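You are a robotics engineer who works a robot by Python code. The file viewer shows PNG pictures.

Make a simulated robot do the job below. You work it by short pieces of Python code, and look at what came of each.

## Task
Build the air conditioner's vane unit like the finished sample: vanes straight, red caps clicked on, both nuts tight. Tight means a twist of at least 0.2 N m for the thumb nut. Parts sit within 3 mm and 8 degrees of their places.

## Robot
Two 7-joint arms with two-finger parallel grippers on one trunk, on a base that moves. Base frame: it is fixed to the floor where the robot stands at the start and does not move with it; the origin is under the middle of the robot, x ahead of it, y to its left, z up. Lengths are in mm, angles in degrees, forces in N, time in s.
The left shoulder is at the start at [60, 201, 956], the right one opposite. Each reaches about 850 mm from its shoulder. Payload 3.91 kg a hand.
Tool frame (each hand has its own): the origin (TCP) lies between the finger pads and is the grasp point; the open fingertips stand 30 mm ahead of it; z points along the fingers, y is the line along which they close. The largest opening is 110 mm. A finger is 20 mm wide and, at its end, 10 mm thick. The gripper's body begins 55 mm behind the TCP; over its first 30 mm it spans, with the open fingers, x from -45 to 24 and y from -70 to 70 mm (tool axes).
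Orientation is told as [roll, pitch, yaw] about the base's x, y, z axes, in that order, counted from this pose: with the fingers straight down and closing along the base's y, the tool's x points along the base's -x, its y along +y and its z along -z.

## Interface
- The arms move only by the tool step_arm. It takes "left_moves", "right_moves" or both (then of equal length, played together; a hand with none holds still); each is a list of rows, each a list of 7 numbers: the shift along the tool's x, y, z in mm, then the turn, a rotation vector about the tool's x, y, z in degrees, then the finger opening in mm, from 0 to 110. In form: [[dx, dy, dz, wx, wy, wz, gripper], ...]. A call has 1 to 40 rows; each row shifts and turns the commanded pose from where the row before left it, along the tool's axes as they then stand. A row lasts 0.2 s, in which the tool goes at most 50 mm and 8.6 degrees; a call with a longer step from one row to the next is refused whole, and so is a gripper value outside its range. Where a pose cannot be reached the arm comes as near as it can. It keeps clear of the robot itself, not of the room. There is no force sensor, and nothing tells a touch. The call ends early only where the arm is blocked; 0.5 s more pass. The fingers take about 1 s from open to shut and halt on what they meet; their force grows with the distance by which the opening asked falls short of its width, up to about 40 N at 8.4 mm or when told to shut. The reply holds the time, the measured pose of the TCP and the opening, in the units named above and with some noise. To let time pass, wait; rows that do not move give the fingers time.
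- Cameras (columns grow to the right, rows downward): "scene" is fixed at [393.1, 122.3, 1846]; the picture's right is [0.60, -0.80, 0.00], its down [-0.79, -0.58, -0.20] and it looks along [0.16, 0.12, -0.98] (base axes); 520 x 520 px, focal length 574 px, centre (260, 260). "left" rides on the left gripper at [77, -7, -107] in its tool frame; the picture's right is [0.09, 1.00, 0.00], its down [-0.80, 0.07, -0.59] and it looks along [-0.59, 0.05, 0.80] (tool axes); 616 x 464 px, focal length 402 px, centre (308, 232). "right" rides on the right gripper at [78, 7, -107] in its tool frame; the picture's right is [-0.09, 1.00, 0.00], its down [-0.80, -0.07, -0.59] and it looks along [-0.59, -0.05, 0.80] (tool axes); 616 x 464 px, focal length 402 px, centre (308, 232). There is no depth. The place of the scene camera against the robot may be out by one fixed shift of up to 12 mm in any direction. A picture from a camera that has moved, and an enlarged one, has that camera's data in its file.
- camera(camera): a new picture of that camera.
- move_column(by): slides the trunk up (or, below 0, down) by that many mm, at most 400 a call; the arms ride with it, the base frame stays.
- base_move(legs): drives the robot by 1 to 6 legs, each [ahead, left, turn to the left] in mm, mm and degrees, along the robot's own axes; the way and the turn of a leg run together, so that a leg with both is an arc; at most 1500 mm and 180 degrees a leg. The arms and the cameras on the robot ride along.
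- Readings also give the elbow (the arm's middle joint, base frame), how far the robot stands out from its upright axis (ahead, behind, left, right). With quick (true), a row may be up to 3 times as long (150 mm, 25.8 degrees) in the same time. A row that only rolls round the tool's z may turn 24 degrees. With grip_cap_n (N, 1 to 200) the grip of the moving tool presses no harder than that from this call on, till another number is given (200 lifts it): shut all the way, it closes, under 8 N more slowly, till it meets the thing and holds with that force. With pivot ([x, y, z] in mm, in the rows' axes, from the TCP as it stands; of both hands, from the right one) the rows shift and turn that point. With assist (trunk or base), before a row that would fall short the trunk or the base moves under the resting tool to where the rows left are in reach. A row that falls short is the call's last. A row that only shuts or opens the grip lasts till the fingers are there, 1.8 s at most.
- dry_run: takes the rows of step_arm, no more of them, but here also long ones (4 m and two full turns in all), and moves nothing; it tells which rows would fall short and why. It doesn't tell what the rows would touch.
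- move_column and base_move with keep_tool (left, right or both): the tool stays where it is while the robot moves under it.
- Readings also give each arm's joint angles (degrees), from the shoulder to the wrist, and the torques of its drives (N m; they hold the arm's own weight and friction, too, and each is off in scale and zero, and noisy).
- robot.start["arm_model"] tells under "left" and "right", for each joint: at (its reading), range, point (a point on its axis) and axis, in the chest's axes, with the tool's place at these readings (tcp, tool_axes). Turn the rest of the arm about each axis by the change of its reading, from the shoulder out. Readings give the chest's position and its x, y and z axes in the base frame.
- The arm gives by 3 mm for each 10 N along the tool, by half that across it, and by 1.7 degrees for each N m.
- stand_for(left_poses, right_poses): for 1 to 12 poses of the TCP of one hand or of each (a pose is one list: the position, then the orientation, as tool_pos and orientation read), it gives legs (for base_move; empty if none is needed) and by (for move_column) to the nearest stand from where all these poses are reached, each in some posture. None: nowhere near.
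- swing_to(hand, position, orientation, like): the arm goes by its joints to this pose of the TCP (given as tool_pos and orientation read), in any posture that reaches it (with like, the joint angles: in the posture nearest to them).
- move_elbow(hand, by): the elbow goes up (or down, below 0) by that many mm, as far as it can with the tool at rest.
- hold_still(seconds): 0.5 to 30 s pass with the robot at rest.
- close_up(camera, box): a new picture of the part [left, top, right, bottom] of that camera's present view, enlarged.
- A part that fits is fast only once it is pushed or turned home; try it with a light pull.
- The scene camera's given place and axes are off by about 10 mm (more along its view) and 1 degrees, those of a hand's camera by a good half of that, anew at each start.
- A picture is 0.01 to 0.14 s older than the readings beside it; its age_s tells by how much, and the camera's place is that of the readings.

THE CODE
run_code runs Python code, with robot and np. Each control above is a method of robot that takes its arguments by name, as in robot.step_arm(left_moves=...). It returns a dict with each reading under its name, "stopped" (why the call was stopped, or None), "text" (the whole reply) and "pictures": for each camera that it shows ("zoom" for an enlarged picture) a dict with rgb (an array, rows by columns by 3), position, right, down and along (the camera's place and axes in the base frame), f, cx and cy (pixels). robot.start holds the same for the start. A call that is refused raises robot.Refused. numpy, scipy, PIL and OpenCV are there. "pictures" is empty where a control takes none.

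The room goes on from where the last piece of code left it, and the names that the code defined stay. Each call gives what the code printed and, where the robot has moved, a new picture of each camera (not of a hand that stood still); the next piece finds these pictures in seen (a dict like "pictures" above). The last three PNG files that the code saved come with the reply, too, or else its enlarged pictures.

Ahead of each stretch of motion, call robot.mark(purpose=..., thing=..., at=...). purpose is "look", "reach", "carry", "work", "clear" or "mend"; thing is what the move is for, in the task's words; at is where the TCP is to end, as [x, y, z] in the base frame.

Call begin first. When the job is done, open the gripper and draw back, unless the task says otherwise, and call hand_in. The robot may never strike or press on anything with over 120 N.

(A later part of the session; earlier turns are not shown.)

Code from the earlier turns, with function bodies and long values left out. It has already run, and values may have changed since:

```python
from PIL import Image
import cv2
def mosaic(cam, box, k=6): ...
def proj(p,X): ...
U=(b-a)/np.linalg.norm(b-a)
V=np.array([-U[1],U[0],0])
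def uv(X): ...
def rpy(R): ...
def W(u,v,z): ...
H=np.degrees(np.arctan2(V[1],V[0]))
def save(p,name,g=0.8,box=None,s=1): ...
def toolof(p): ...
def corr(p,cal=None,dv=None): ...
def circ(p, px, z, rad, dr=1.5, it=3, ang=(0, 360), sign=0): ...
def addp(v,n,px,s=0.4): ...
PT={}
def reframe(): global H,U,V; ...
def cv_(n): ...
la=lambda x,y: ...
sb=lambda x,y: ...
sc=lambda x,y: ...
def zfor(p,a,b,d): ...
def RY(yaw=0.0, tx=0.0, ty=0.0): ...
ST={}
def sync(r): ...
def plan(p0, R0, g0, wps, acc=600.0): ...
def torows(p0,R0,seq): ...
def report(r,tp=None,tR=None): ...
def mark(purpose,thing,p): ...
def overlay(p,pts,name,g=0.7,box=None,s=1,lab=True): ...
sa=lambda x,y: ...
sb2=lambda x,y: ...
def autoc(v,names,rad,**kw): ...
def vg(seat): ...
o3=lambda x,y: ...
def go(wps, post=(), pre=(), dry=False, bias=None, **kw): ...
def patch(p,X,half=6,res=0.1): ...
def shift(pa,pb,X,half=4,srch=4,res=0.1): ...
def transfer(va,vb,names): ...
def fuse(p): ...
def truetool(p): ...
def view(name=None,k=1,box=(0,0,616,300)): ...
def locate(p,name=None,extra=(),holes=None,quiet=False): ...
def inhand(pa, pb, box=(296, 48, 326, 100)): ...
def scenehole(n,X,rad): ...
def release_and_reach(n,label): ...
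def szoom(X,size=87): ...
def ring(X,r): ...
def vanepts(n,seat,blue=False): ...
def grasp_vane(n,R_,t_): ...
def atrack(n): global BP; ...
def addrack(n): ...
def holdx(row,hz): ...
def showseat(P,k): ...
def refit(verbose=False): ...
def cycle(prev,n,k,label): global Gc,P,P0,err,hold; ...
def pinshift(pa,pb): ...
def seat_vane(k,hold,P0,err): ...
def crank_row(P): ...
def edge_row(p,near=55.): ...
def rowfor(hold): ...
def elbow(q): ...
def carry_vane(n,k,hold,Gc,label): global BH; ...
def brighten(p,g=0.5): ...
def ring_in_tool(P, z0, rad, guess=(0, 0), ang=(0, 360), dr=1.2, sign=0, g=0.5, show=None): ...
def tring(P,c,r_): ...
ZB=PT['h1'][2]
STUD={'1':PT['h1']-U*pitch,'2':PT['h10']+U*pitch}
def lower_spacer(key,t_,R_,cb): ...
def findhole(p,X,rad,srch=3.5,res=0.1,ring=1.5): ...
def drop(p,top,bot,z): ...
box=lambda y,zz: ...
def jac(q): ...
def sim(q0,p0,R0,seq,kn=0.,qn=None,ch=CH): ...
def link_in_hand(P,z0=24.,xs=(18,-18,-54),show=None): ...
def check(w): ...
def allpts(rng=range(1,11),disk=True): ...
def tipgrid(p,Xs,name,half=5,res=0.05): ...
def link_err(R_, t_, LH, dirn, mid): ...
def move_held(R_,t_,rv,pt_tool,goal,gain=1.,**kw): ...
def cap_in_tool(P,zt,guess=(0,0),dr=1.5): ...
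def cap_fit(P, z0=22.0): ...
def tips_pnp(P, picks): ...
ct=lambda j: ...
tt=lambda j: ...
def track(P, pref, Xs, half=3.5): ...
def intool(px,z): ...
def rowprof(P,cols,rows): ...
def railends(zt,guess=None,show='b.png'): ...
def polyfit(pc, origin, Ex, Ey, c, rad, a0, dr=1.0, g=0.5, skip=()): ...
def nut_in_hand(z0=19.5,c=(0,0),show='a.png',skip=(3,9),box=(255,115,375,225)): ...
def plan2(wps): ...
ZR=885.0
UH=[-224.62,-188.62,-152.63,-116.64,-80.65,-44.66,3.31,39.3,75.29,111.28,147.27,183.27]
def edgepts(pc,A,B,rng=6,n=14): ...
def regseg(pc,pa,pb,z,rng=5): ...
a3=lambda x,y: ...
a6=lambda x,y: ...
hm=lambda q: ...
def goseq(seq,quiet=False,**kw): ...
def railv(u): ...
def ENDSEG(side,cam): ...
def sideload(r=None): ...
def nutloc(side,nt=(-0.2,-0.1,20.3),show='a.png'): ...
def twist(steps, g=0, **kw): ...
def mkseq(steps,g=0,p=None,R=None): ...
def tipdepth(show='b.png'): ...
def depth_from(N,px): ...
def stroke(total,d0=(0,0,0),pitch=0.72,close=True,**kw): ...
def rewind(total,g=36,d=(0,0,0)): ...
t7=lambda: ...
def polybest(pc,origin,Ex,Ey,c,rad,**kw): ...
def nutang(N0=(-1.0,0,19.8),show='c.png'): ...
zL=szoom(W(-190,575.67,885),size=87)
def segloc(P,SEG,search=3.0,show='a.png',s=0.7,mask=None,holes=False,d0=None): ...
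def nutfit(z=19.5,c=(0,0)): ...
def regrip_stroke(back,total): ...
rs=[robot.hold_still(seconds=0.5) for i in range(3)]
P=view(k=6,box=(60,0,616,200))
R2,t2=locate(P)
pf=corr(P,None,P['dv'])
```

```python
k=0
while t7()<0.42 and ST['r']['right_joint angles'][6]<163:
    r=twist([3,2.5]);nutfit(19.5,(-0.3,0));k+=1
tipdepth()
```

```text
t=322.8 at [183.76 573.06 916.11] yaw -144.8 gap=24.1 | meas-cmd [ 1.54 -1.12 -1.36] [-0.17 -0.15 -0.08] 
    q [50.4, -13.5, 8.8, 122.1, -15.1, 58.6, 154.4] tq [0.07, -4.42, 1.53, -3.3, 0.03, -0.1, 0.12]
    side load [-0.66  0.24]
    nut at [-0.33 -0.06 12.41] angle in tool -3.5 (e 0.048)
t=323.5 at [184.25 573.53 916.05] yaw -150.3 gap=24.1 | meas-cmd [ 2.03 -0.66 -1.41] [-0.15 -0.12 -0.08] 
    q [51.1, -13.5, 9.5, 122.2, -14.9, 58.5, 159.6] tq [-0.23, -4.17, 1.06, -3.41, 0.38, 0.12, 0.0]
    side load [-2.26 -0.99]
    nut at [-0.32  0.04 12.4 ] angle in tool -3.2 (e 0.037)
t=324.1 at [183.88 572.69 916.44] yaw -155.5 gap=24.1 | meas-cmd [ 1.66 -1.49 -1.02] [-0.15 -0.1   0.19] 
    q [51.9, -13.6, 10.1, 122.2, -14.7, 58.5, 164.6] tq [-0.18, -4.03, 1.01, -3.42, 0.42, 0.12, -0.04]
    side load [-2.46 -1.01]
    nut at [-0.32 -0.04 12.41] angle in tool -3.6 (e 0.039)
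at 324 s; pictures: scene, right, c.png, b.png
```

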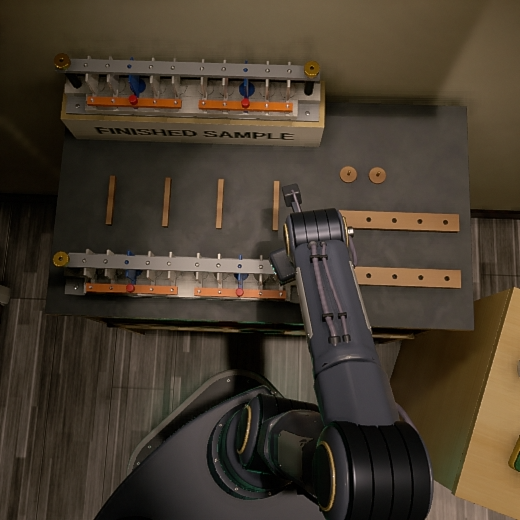

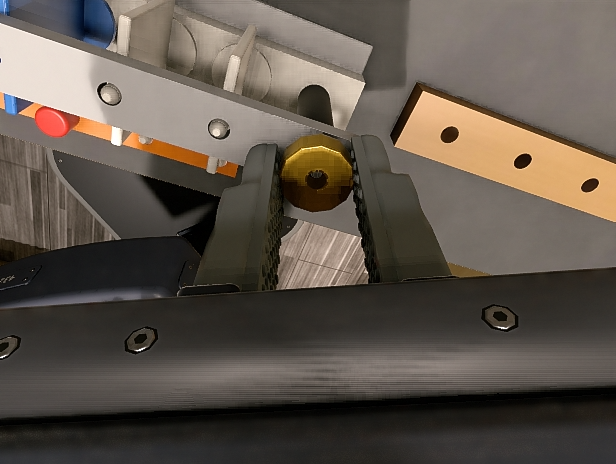

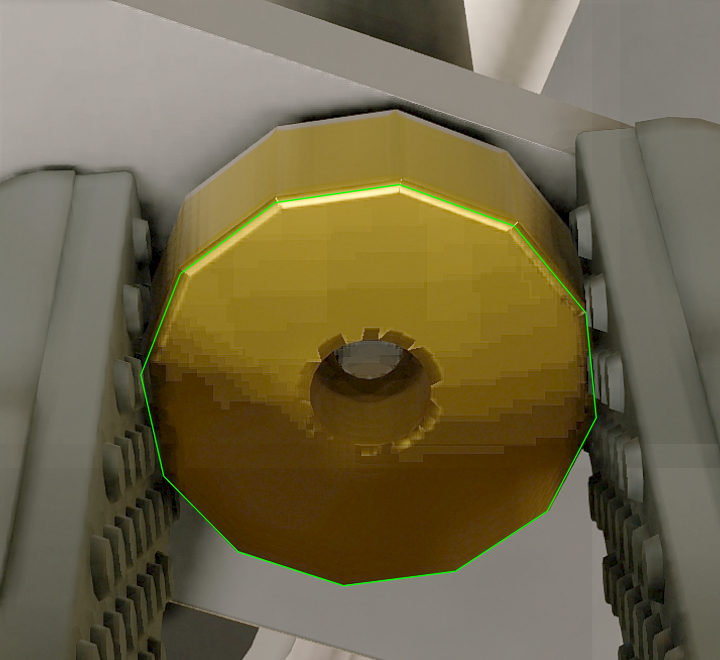

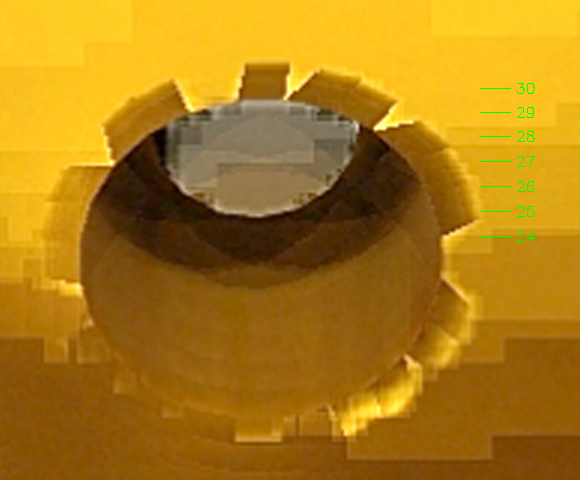

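```python
rewind(213.5,d=(0,0,0.5));c,a0=nutfit()
assert np.linalg.norm(c)<3
d0=np.r_[c*0.55,0] if np.linalg.norm(c)>0.8 else (0,0,0)
stroke(100,d0=d0,pitch=1.0);c,a=nutfit(19.8,(c[0]*0.5,0))
yawnow=lambda:(ST['r']['right_orientation'][2]-H+180)%360-180
hist=[(round(-yawnow(),1),round(a,1),t7())]
for k in range(6):
    if t7()>0.2:break
    twist([4,6,4]);c,a=nutfit(19.8,c);hist.append((round(-yawnow(),1),round(a,1),t7()))
print(hist);tipdepth()
```

```text
t=327.5 at [184.67 572.74 918.36] yaw 57.6 gap=36.2 | meas-cmd [ 2.45 -1.44  0.4 ] [-0.01  0.16 -0.22] 
    q [18.5, -14.3, -17.4, 122.3, -23.2, 61.2, -39.5] tq [0.04, -2.28, 2.04, -4.11, -0.04, 0.01, 0.03]
    nut at [-2.18 -0.82 12.19] angle in tool 0.2 (e 0.078)
t=330.1 at [184.07 574.67 917.  ] yaw -42.6 gap=24.7 | meas-cmd [ 2.62 -0.53 -0.68] [ 0.06 -0.34 -0.4 ] 
    q [33.7, -13.3, -4.6, 122.2, -19.7, 59.7, 57.1] tq [-0.17, -3.41, 2.14, -3.93, 0.27, 0.2, 0.06]
    side load [-1.51 -1.38]
    nut at [-0.84 -0.06 12.55] angle in tool -0.1 (e 0.022)
t=331.0 at [184.28 574.42 916.46] yaw -56.6 gap=24.7 | meas-cmd [ 2.84 -0.79 -1.23] [ 0.01 -0.38 -0.39] 
    q [35.7, -13.2, -2.9, 122.1, -19.1, 59.6, 70.5] tq [-0.89, -4.06, 2.54, -3.61, 0.68, -0.09, 0.13]
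    side load [-3.82 -0.64]
    nut at [-0.85 -0.04 12.54] angle in tool -0.2 (e 0.010)
t=331.9 at [184.09 574.17 916.05] yaw -70.2 gap=24.7 | meas-cmd [ 2.65 -1.04 -1.64] [ 0.   -0.34 -0.03] 
    q [37.8, -13.2, -1.2, 122.1, -18.7, 59.5, 83.7] tq [-0.79, -3.44, 2.56, -3.81, 0.65, 0.1, 0.07]
    side load [-3.49 -1.37]
    nut at [-0.87 -0.05 12.54] angle in tool -0.5 (e 0.013)
t=332.8 at [182.46 574.64 915.15] yaw -84.3 gap=24.6 | meas-cmd [ 1.01 -0.56 -2.54] [-0.18 -0.26 -0.09] 
    q [39.8, -13.0, 0.5, 122.0, -18.1, 59.5, 97.4] tq [-0.84, -4.12, 2.6, -4.27, 0.4, -0.61, 0.12]
    side load [-2.97  1.94]
    nut at [-1.74 -0.04 12.54] angle in tool -4.7 (e 0.026)
t=333.6 at [181.42 574.82 916.55] yaw -98.2 gap=24.0 | meas-cmd [-0.03 -0.38 -1.14] [-0.24  0.25  0.  ] 
    q [41.7, -13.1, 2.0, 122.0, -17.0, 59.3, 110.3] tq [0.02, -4.18, 1.54, -3.9, -0.09, 0.4, 0.1]
    side load [ 0.38 -1.78]
    nut at [-3.81 -0.21 12.2 ] angle in tool 14.3 (e 0.059)
t=334.6 at [181.39 575.45 915.94] yaw -111.4 gap=23.0 | meas-cmd [-0.06  0.24 -1.74] [-0.32 -0.2   0.78] 
    q [43.6, -13.0, 3.8, 121.9, -17.0, 59.2, 123.4] tq [1.15, -4.37, 0.78, -4.42, -0.01, 0.27, 0.58]
    side load [-0.13 -1.31]
    nut at [-3.46 -0.07 12.18] angle in tool 5.4 (e 0.055)
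[(np.float64(42.6), np.float64(-0.1), 0.06), (np.float64(56.6), np.float64(-0.2), 0.13), (np.float64(70.2), np.float64(-0.5), 0.07), (np.float64(84.4), np.float64(-4.7), 0.12), (np.float64(98.3), np.float64(14.3), 0.1), (np.float64(111.4), np.float64(5.4), 0.58)]
at 335 s; pictures: scene, right, c.png, b.png
```

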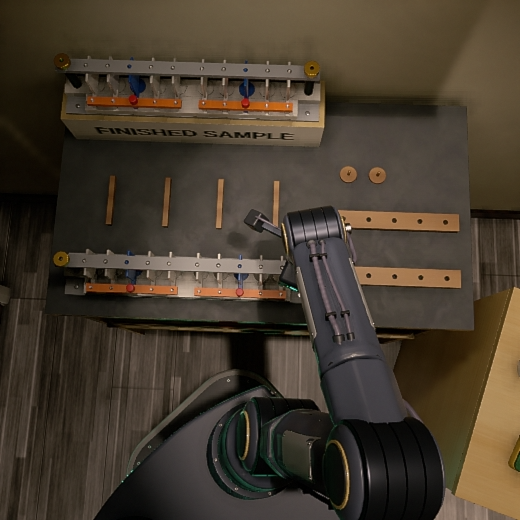

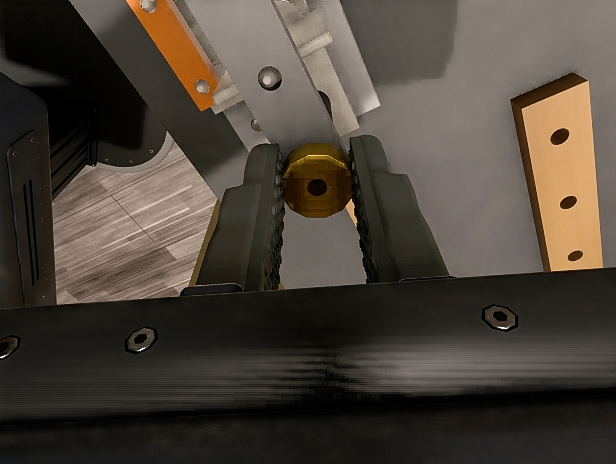

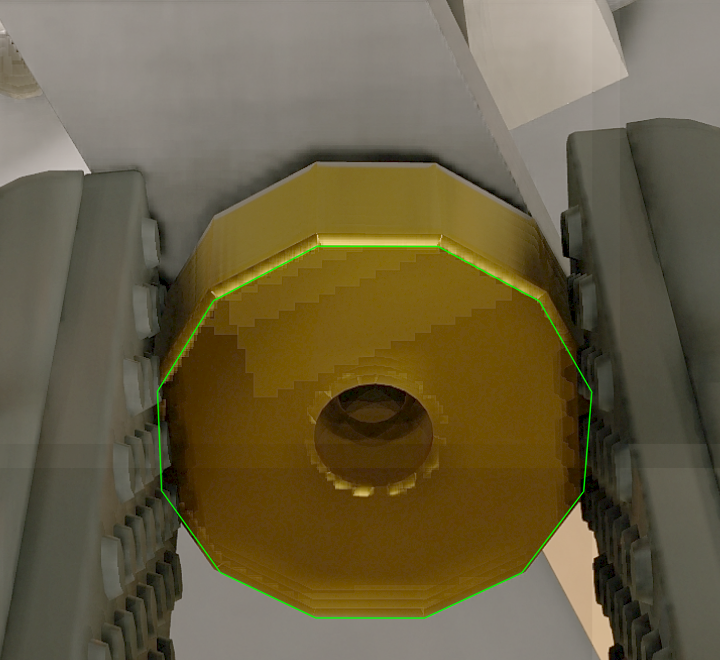

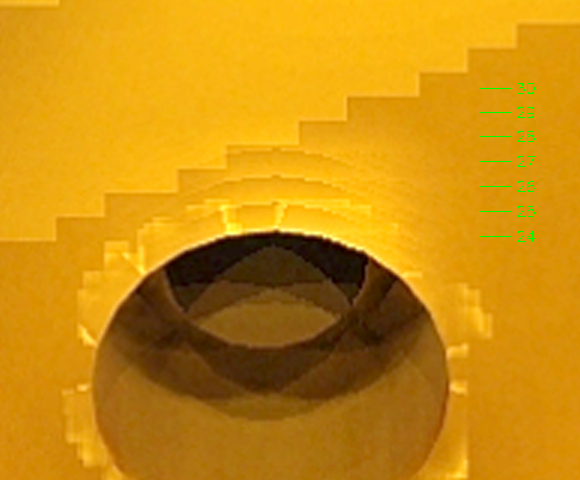

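```python
rs=[robot.hold_still(seconds=0.5) for i in range(2)]
print([r_['right_joint torques'] for r_ in rs],[round((r_['right_orientation'][2]-H+180)%360-180,2) for r_ in rs],'cmd',(rpy(ST['cR'])[2]-H+180)%360-180)
c,a=nutfit(19.8,(-3.4,0));print(depth_from((-3.2,0,19.8),117), 'left nut when tight',depth_from((-1.0,0,19.8),121))
```

```text
[[0.51, -4.75, 0.48, -4.23, 0.0, 0.2, 0.24], [0.69, -4.5, 0.82, -4.32, -0.32, 0.29, 0.44]] [np.float64(-111.77), np.float64(-111.97)] cmd -112.20000000000037
    nut at [-3.03 -0.05 12.54] angle in tool 5.9 (e 0.044)
4.887980471737695 left nut when tight 4.980634049783938
at 336 s; pictures: scene, c.png
```

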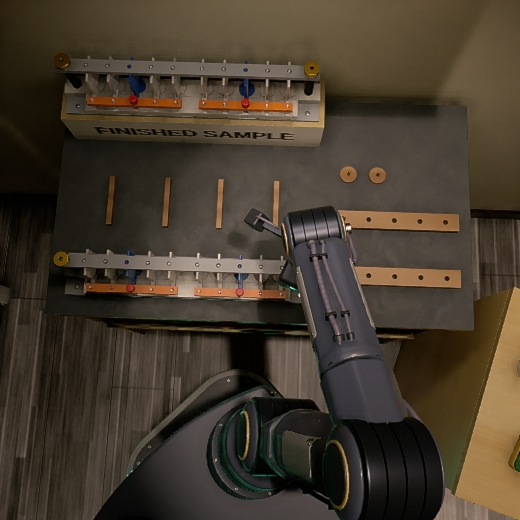

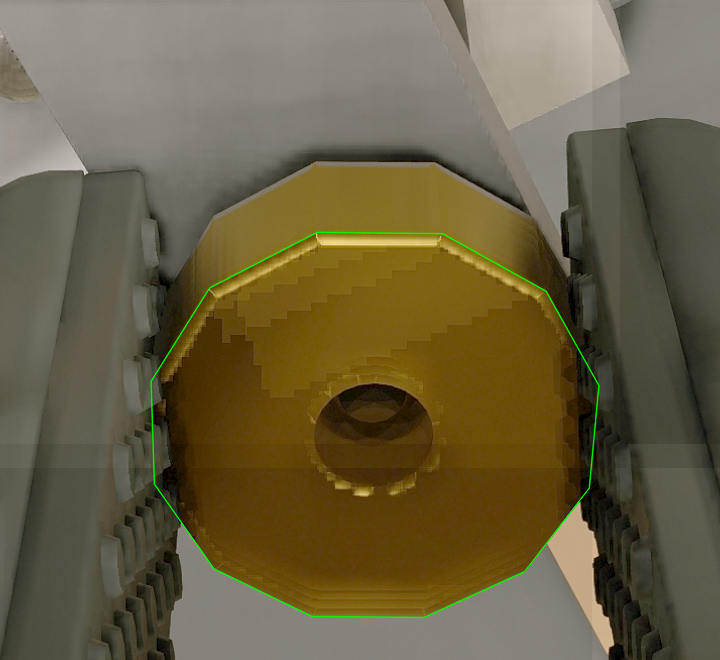

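```python
hist=[]
for k in range(4):
    twist([3,2]);c,a=nutfit(19.8,c);hist.append((round(float(-yawnow()),1),round(float(a),1),round(float(-yawnow()+a-30),1),t7()))
    if a<-7 or (len(hist)>1 and hist[-1][3]>0.45 and hist[-2][3]>0.45):break
print(hist)
```

```text
t=336.3 at [181.31 575.65 916.77] yaw -116.3 gap=23.0 | meas-cmd [-0.14  0.44 -0.91] [-0.16 -0.13  0.95] 
    q [44.3, -13.0, 4.3, 121.9, -16.7, 59.1, 127.8] tq [1.17, -4.45, 0.72, -4.58, 0.01, 0.15, 0.62]
    side load [-0.35 -0.82]
    nut at [-3.31 -0.04 12.17] angle in tool 4.8 (e 0.066)
t=336.9 at [180.9  575.1  916.64] yaw -121.0 gap=23.2 | meas-cmd [-0.54 -0.11 -1.05] [-0.08 -0.16  1.23] 
    q [45.1, -13.2, 4.9, 122.1, -16.5, 58.9, 132.4] tq [1.39, -5.13, 0.55, -3.57, 0.04, 0.6, 0.68]
    side load [-0.12 -2.76]
    nut at [-3.03 -0.04 12.19] angle in tool 3.5 (e 0.051)
[(116.1, 4.8, 90.9, 0.62), (121.0, 3.5, 94.5, 0.68)]
at 337 s; pictures: scene, right, c.png
```

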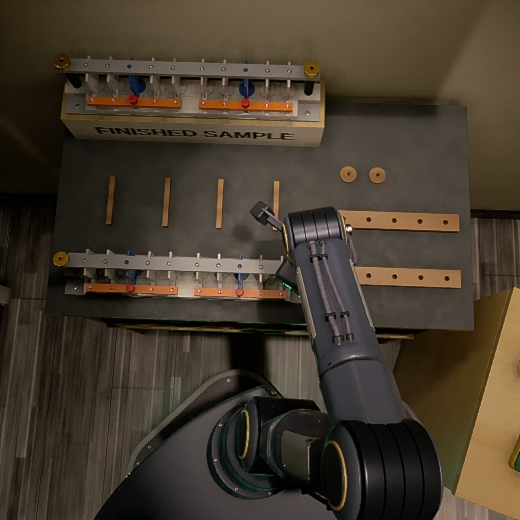

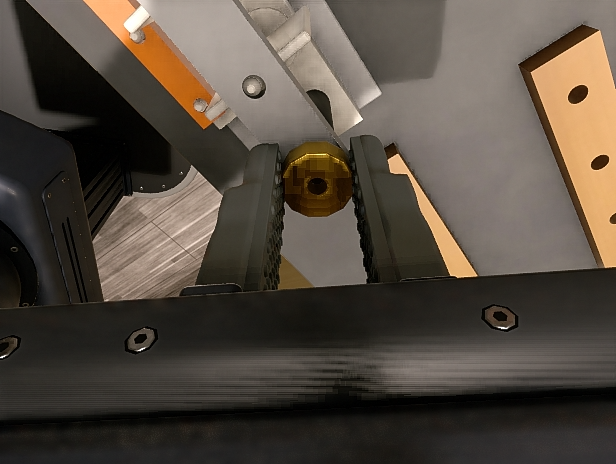

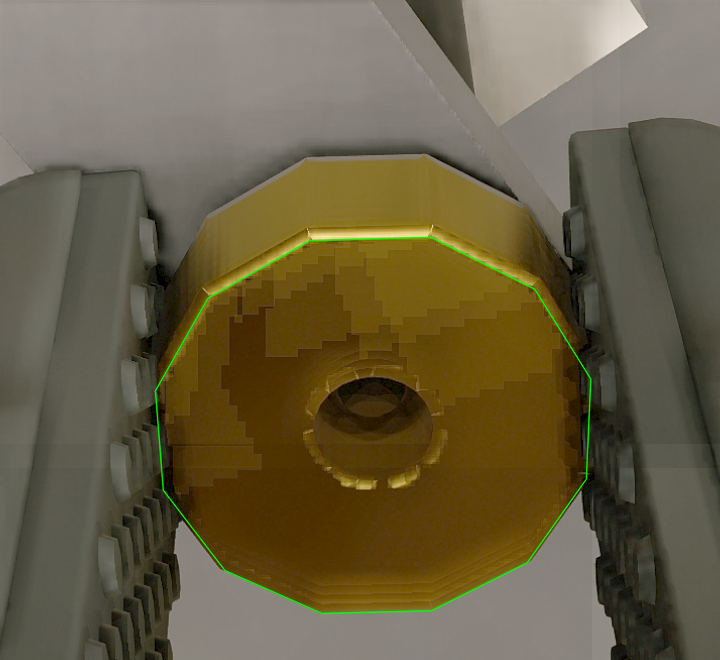

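```python
c=uv(ST['cc'])
w=[dict(p=W(c[0],c[1],985),v=130,b=35),dict(p=W(345,545,1040),g=70,v=200)]
seq=plan(ST['cc'],ST['cR'],36,w);Q=sim(ST['r']['right_joint angles'],ST['cc'],ST['cR'],seq);print(Q[-1].round(),elbow(Q[-1]),abs(np.diff(Q,axis=0)).max(0))
mark('clear','right thumb nut',W(345,545,1040))
go([],pre=[36]);r=go(w)
m1=mosaic('scene',[40,235,330,315],5);m1['cam']='scene';m2=mosaic('scene',[40,45,330,125],5);m2['cam']='scene'
Image.fromarray(np.vstack([brighten(m2,0.6)['rgb'],brighten(m1,0.6)['rgb']]).astype(np.uint8)).save('a.png')
```

```text
[ 48. -22. -19. 100. -15.  83.  98.] [ 226.64  257.53 1281.85] [1.12 2.14 5.72 3.79 0.84 5.22 7.31]
t=338.0 (1 rows, 1.1s) at [183.37 573.95 917.74] rpy=[   0.02   -0.25 -122.4 ] gap=36.3 | meas-cmd [ 1.92 -1.26  0.06] [-0.12 -0.23 -0.2 ]
    q [45.3, -13.3, 5.0, 122.2, -16.5, 58.9, 133.8] tq [-0.31, -4.07, 1.39, -4.0, -0.07, -0.03, 0.05] chest z 955.6
t=340.7 (9 rows, 2.7s) at [ 344.61  542.52 1040.14] rpy=[   0.14    0.03 -122.46] gap=73.8 | meas-cmd [-0.39 -2.48  0.14] [ 0.13 -0.05 -0.26]
    q [49.9, -22.6, -17.8, 99.9, -14.3, 82.8, 98.9] tq [1.1, -3.53, 1.75, -4.92, -0.09, 0.08, 0.03] chest z 955.7
at 341 s; pictures: scene, right, a.png
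```

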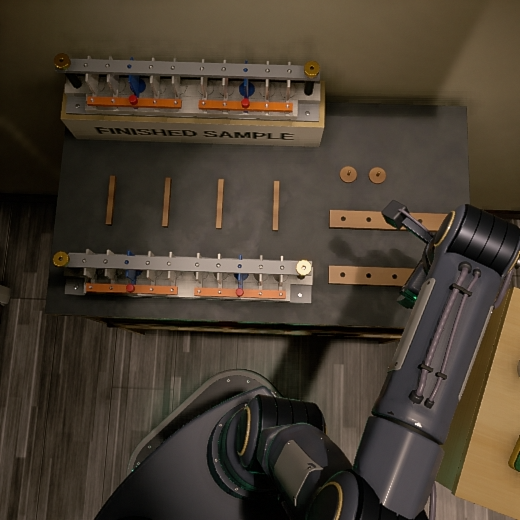

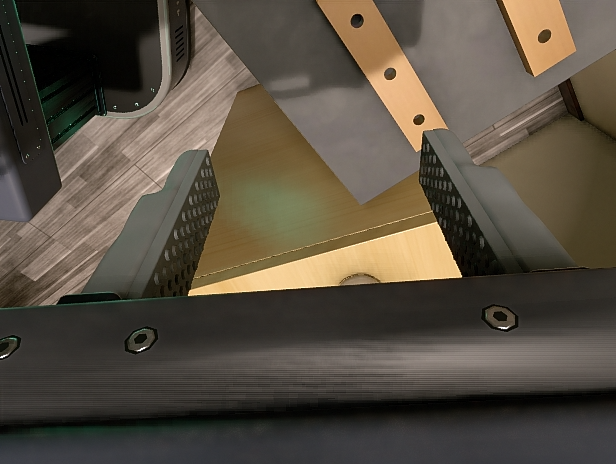

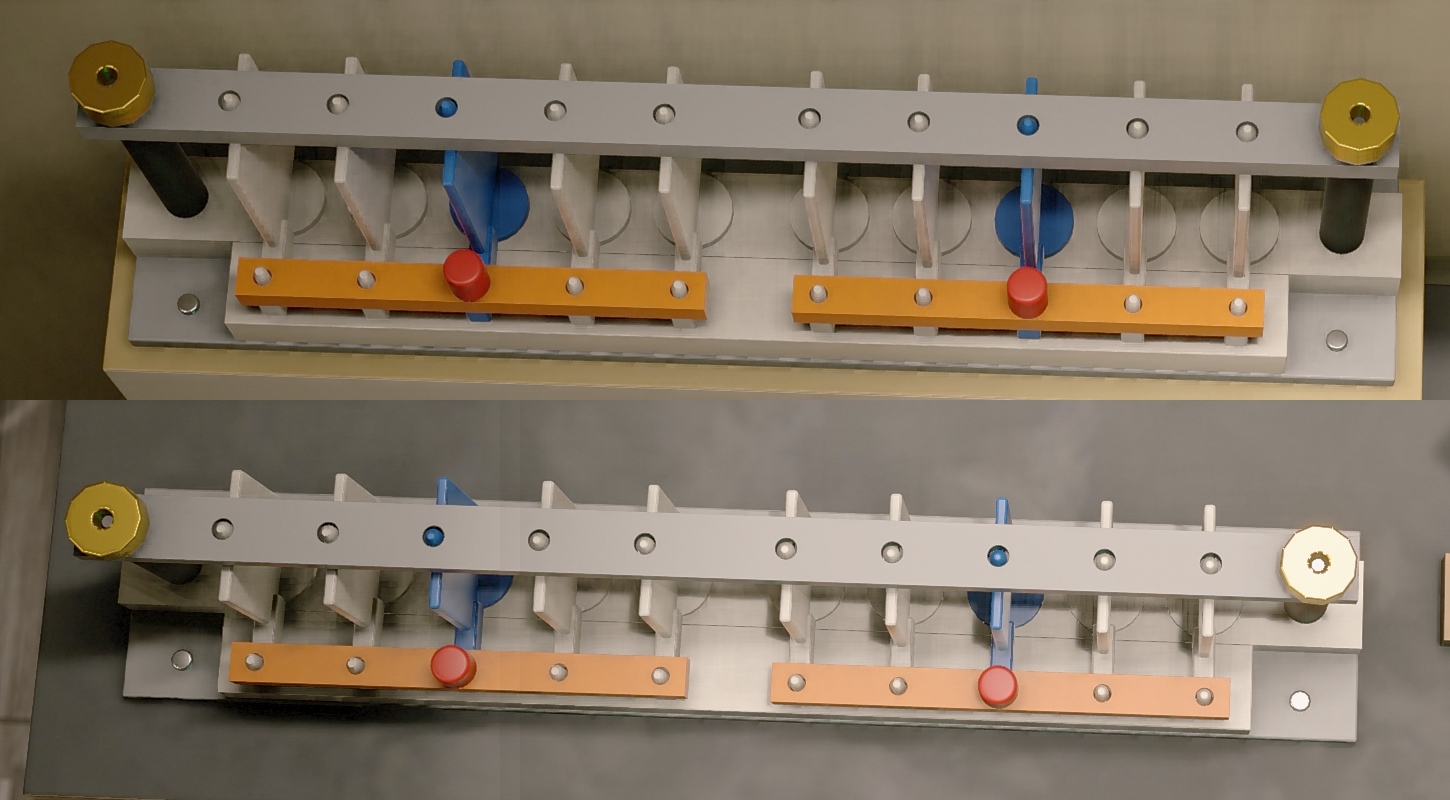

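```python
M1=corr(m1);pts={}
for j,u in enumerate(UH[1:-1]):
    pts['v%d'%j]=np.array([W(u,552.7,874.6),W(u,563,874.6)]);pts['w%d'%j]=np.array([W(u,588,874.6),W(u,598.7,874.6)])
for j in (3,8):pts['c%d'%j]=ring(W(UH[j],537.6,846.5),6.0)
for k in '12':pts['n'+k]=ring(STUD[k]+[0,0,898-ZB],13)
overlay(M1,pts,'a.png',0.6,box=(40,40,740,340),s=2);overlay(M1,pts,'b.png',0.6,box=(720,60,1420,360),s=2)
# link holes give each group's angle
for j in (1,2,4,5,6,7,9,10):
    q,r_,e,X=circ(brighten(M1,0.6),proj(M1,W(UH[j],537.6,835.6)),835.6,3.3,dr=1.0,it=3);x=uv(X)
    print(j,x.round(1),'vane angle %.1f'%np.degrees(np.arctan2(x[0]-UH[j],575.67-x[1])))
zL2=szoom(W(-190,575.67,885),size=87)
for z in (zL,zL2):print('left nut',polybest(z,W(0,0,898),U,V,(-224.6,575.67),12.3,dr=0.7)[:2])
print('right nut',polybest(szoom(W(183,575.67,898)),W(0,0,898),U,V,(183.3,575.67),12.3,dr=0.7)[:2])
a=robot.start['pictures']['scene']['rgb'];b=robot.camera(camera='scene')['pictures']['scene']['rgb']
Image.fromarray(cv2.resize(np.vstack([a[40:340],b[40:340]]),None,fx=2,fy=2,interpolation=cv2.INTER_CUBIC)).save('c.png')
```

```text
1 [-188.1  537.5  835.6] vane angle 0.8
2 [-152.1  537.5  835.6] vane angle 0.7
4 [-80.  537.8 835.6] vane angle 1.0
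5 [-44.3 537.5 835.6] vane angle 0.5
6 [  4.  537.3 835.6] vane angle 1.0
7 [ 39.9 537.4 835.6] vane angle 0.9
9 [111.9 537.6 835.6] vane angle 0.9
10 [147.9 537.7 835.6] vane angle 0.9
left nut (array([-224.13,  575.56,   12.06,   18.85]), np.float64(0.025440822509708916))
left nut (array([-224.24,  575.29,   12.17,   18.28]), np.float64(0.043007088053562015))
right nut (array([183.16, 575.49,  12.01,  25.08]), np.float64(0.030447427743657052))
at 341 s; pictures: a.png, b.png, c.png
```

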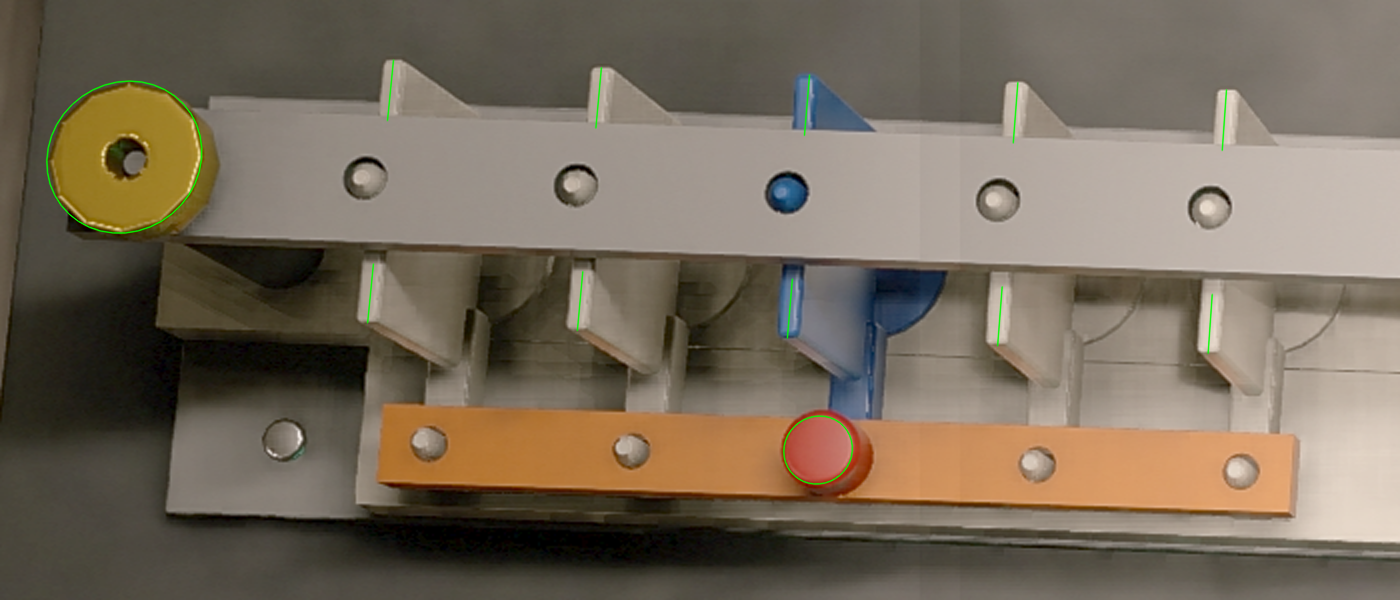

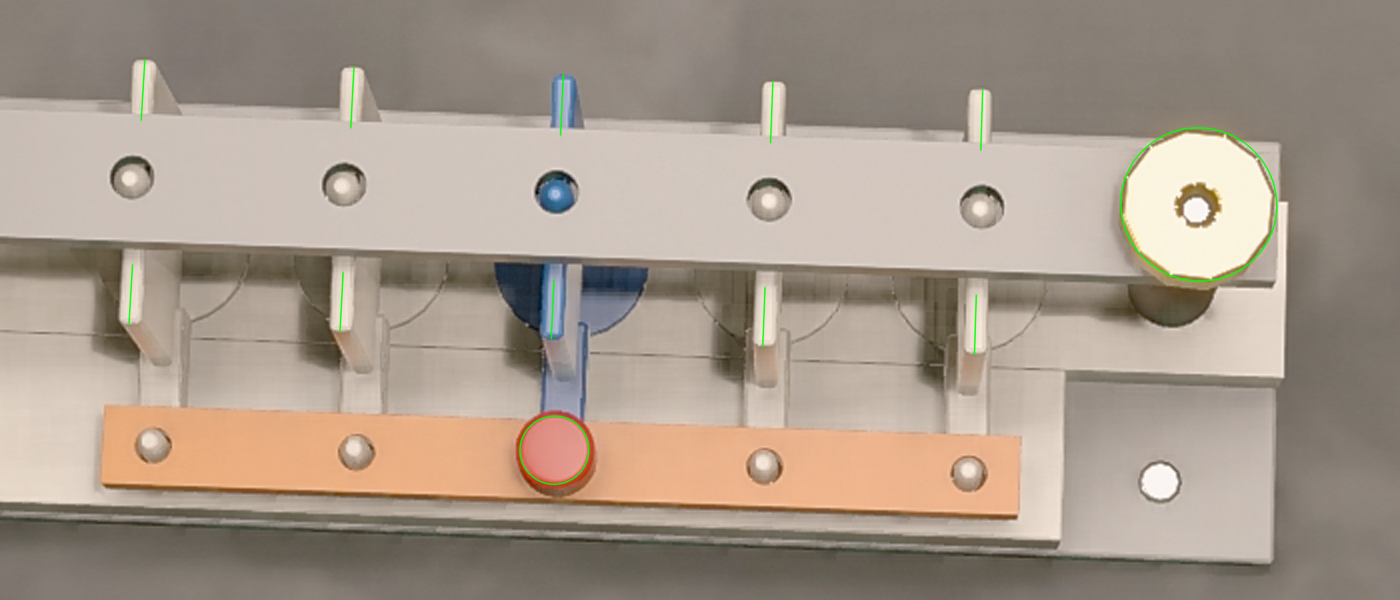

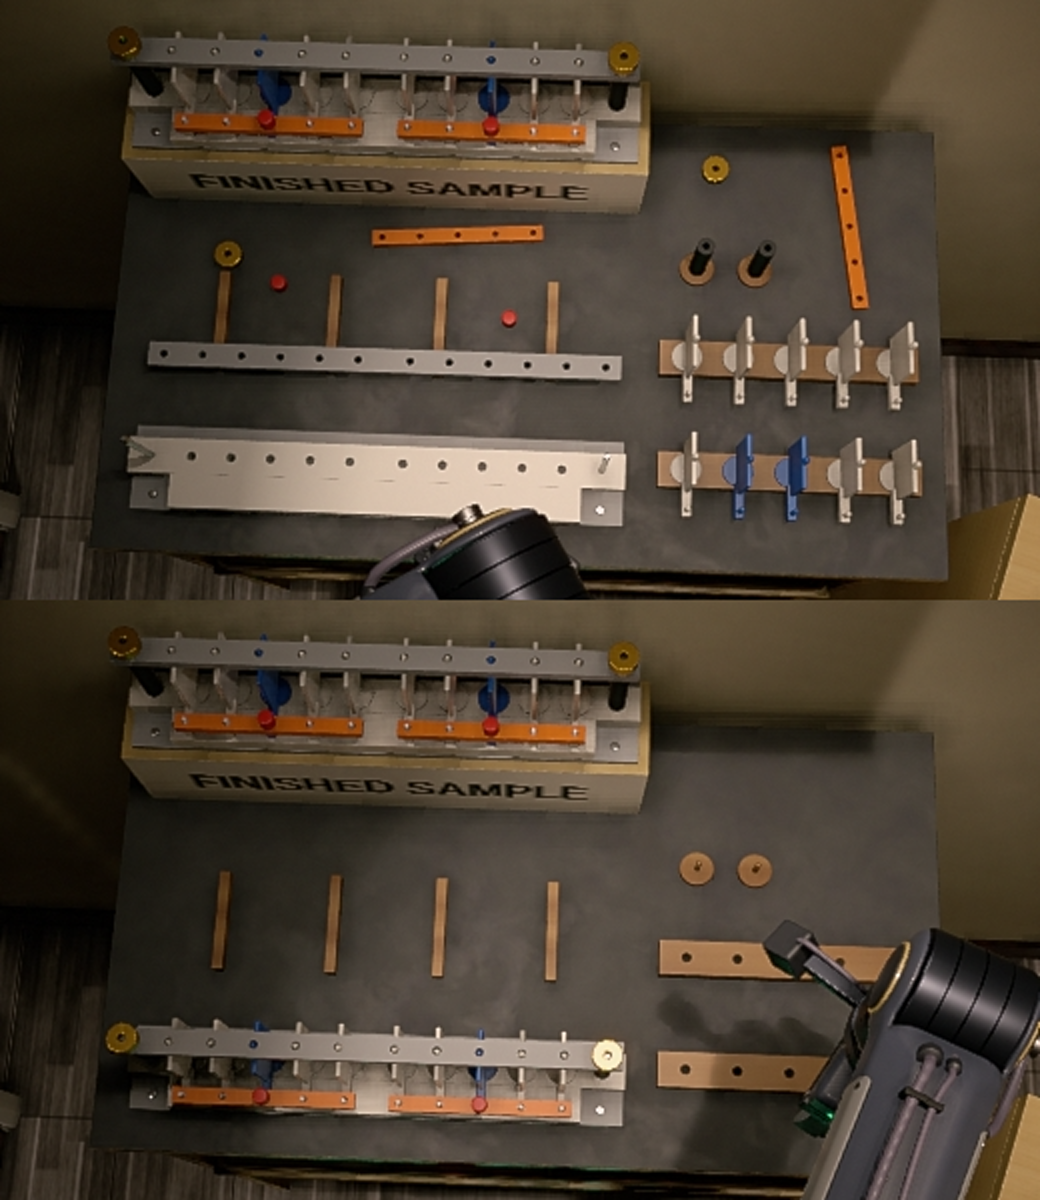

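Request:
hand_in()

```text
Handed in.
```

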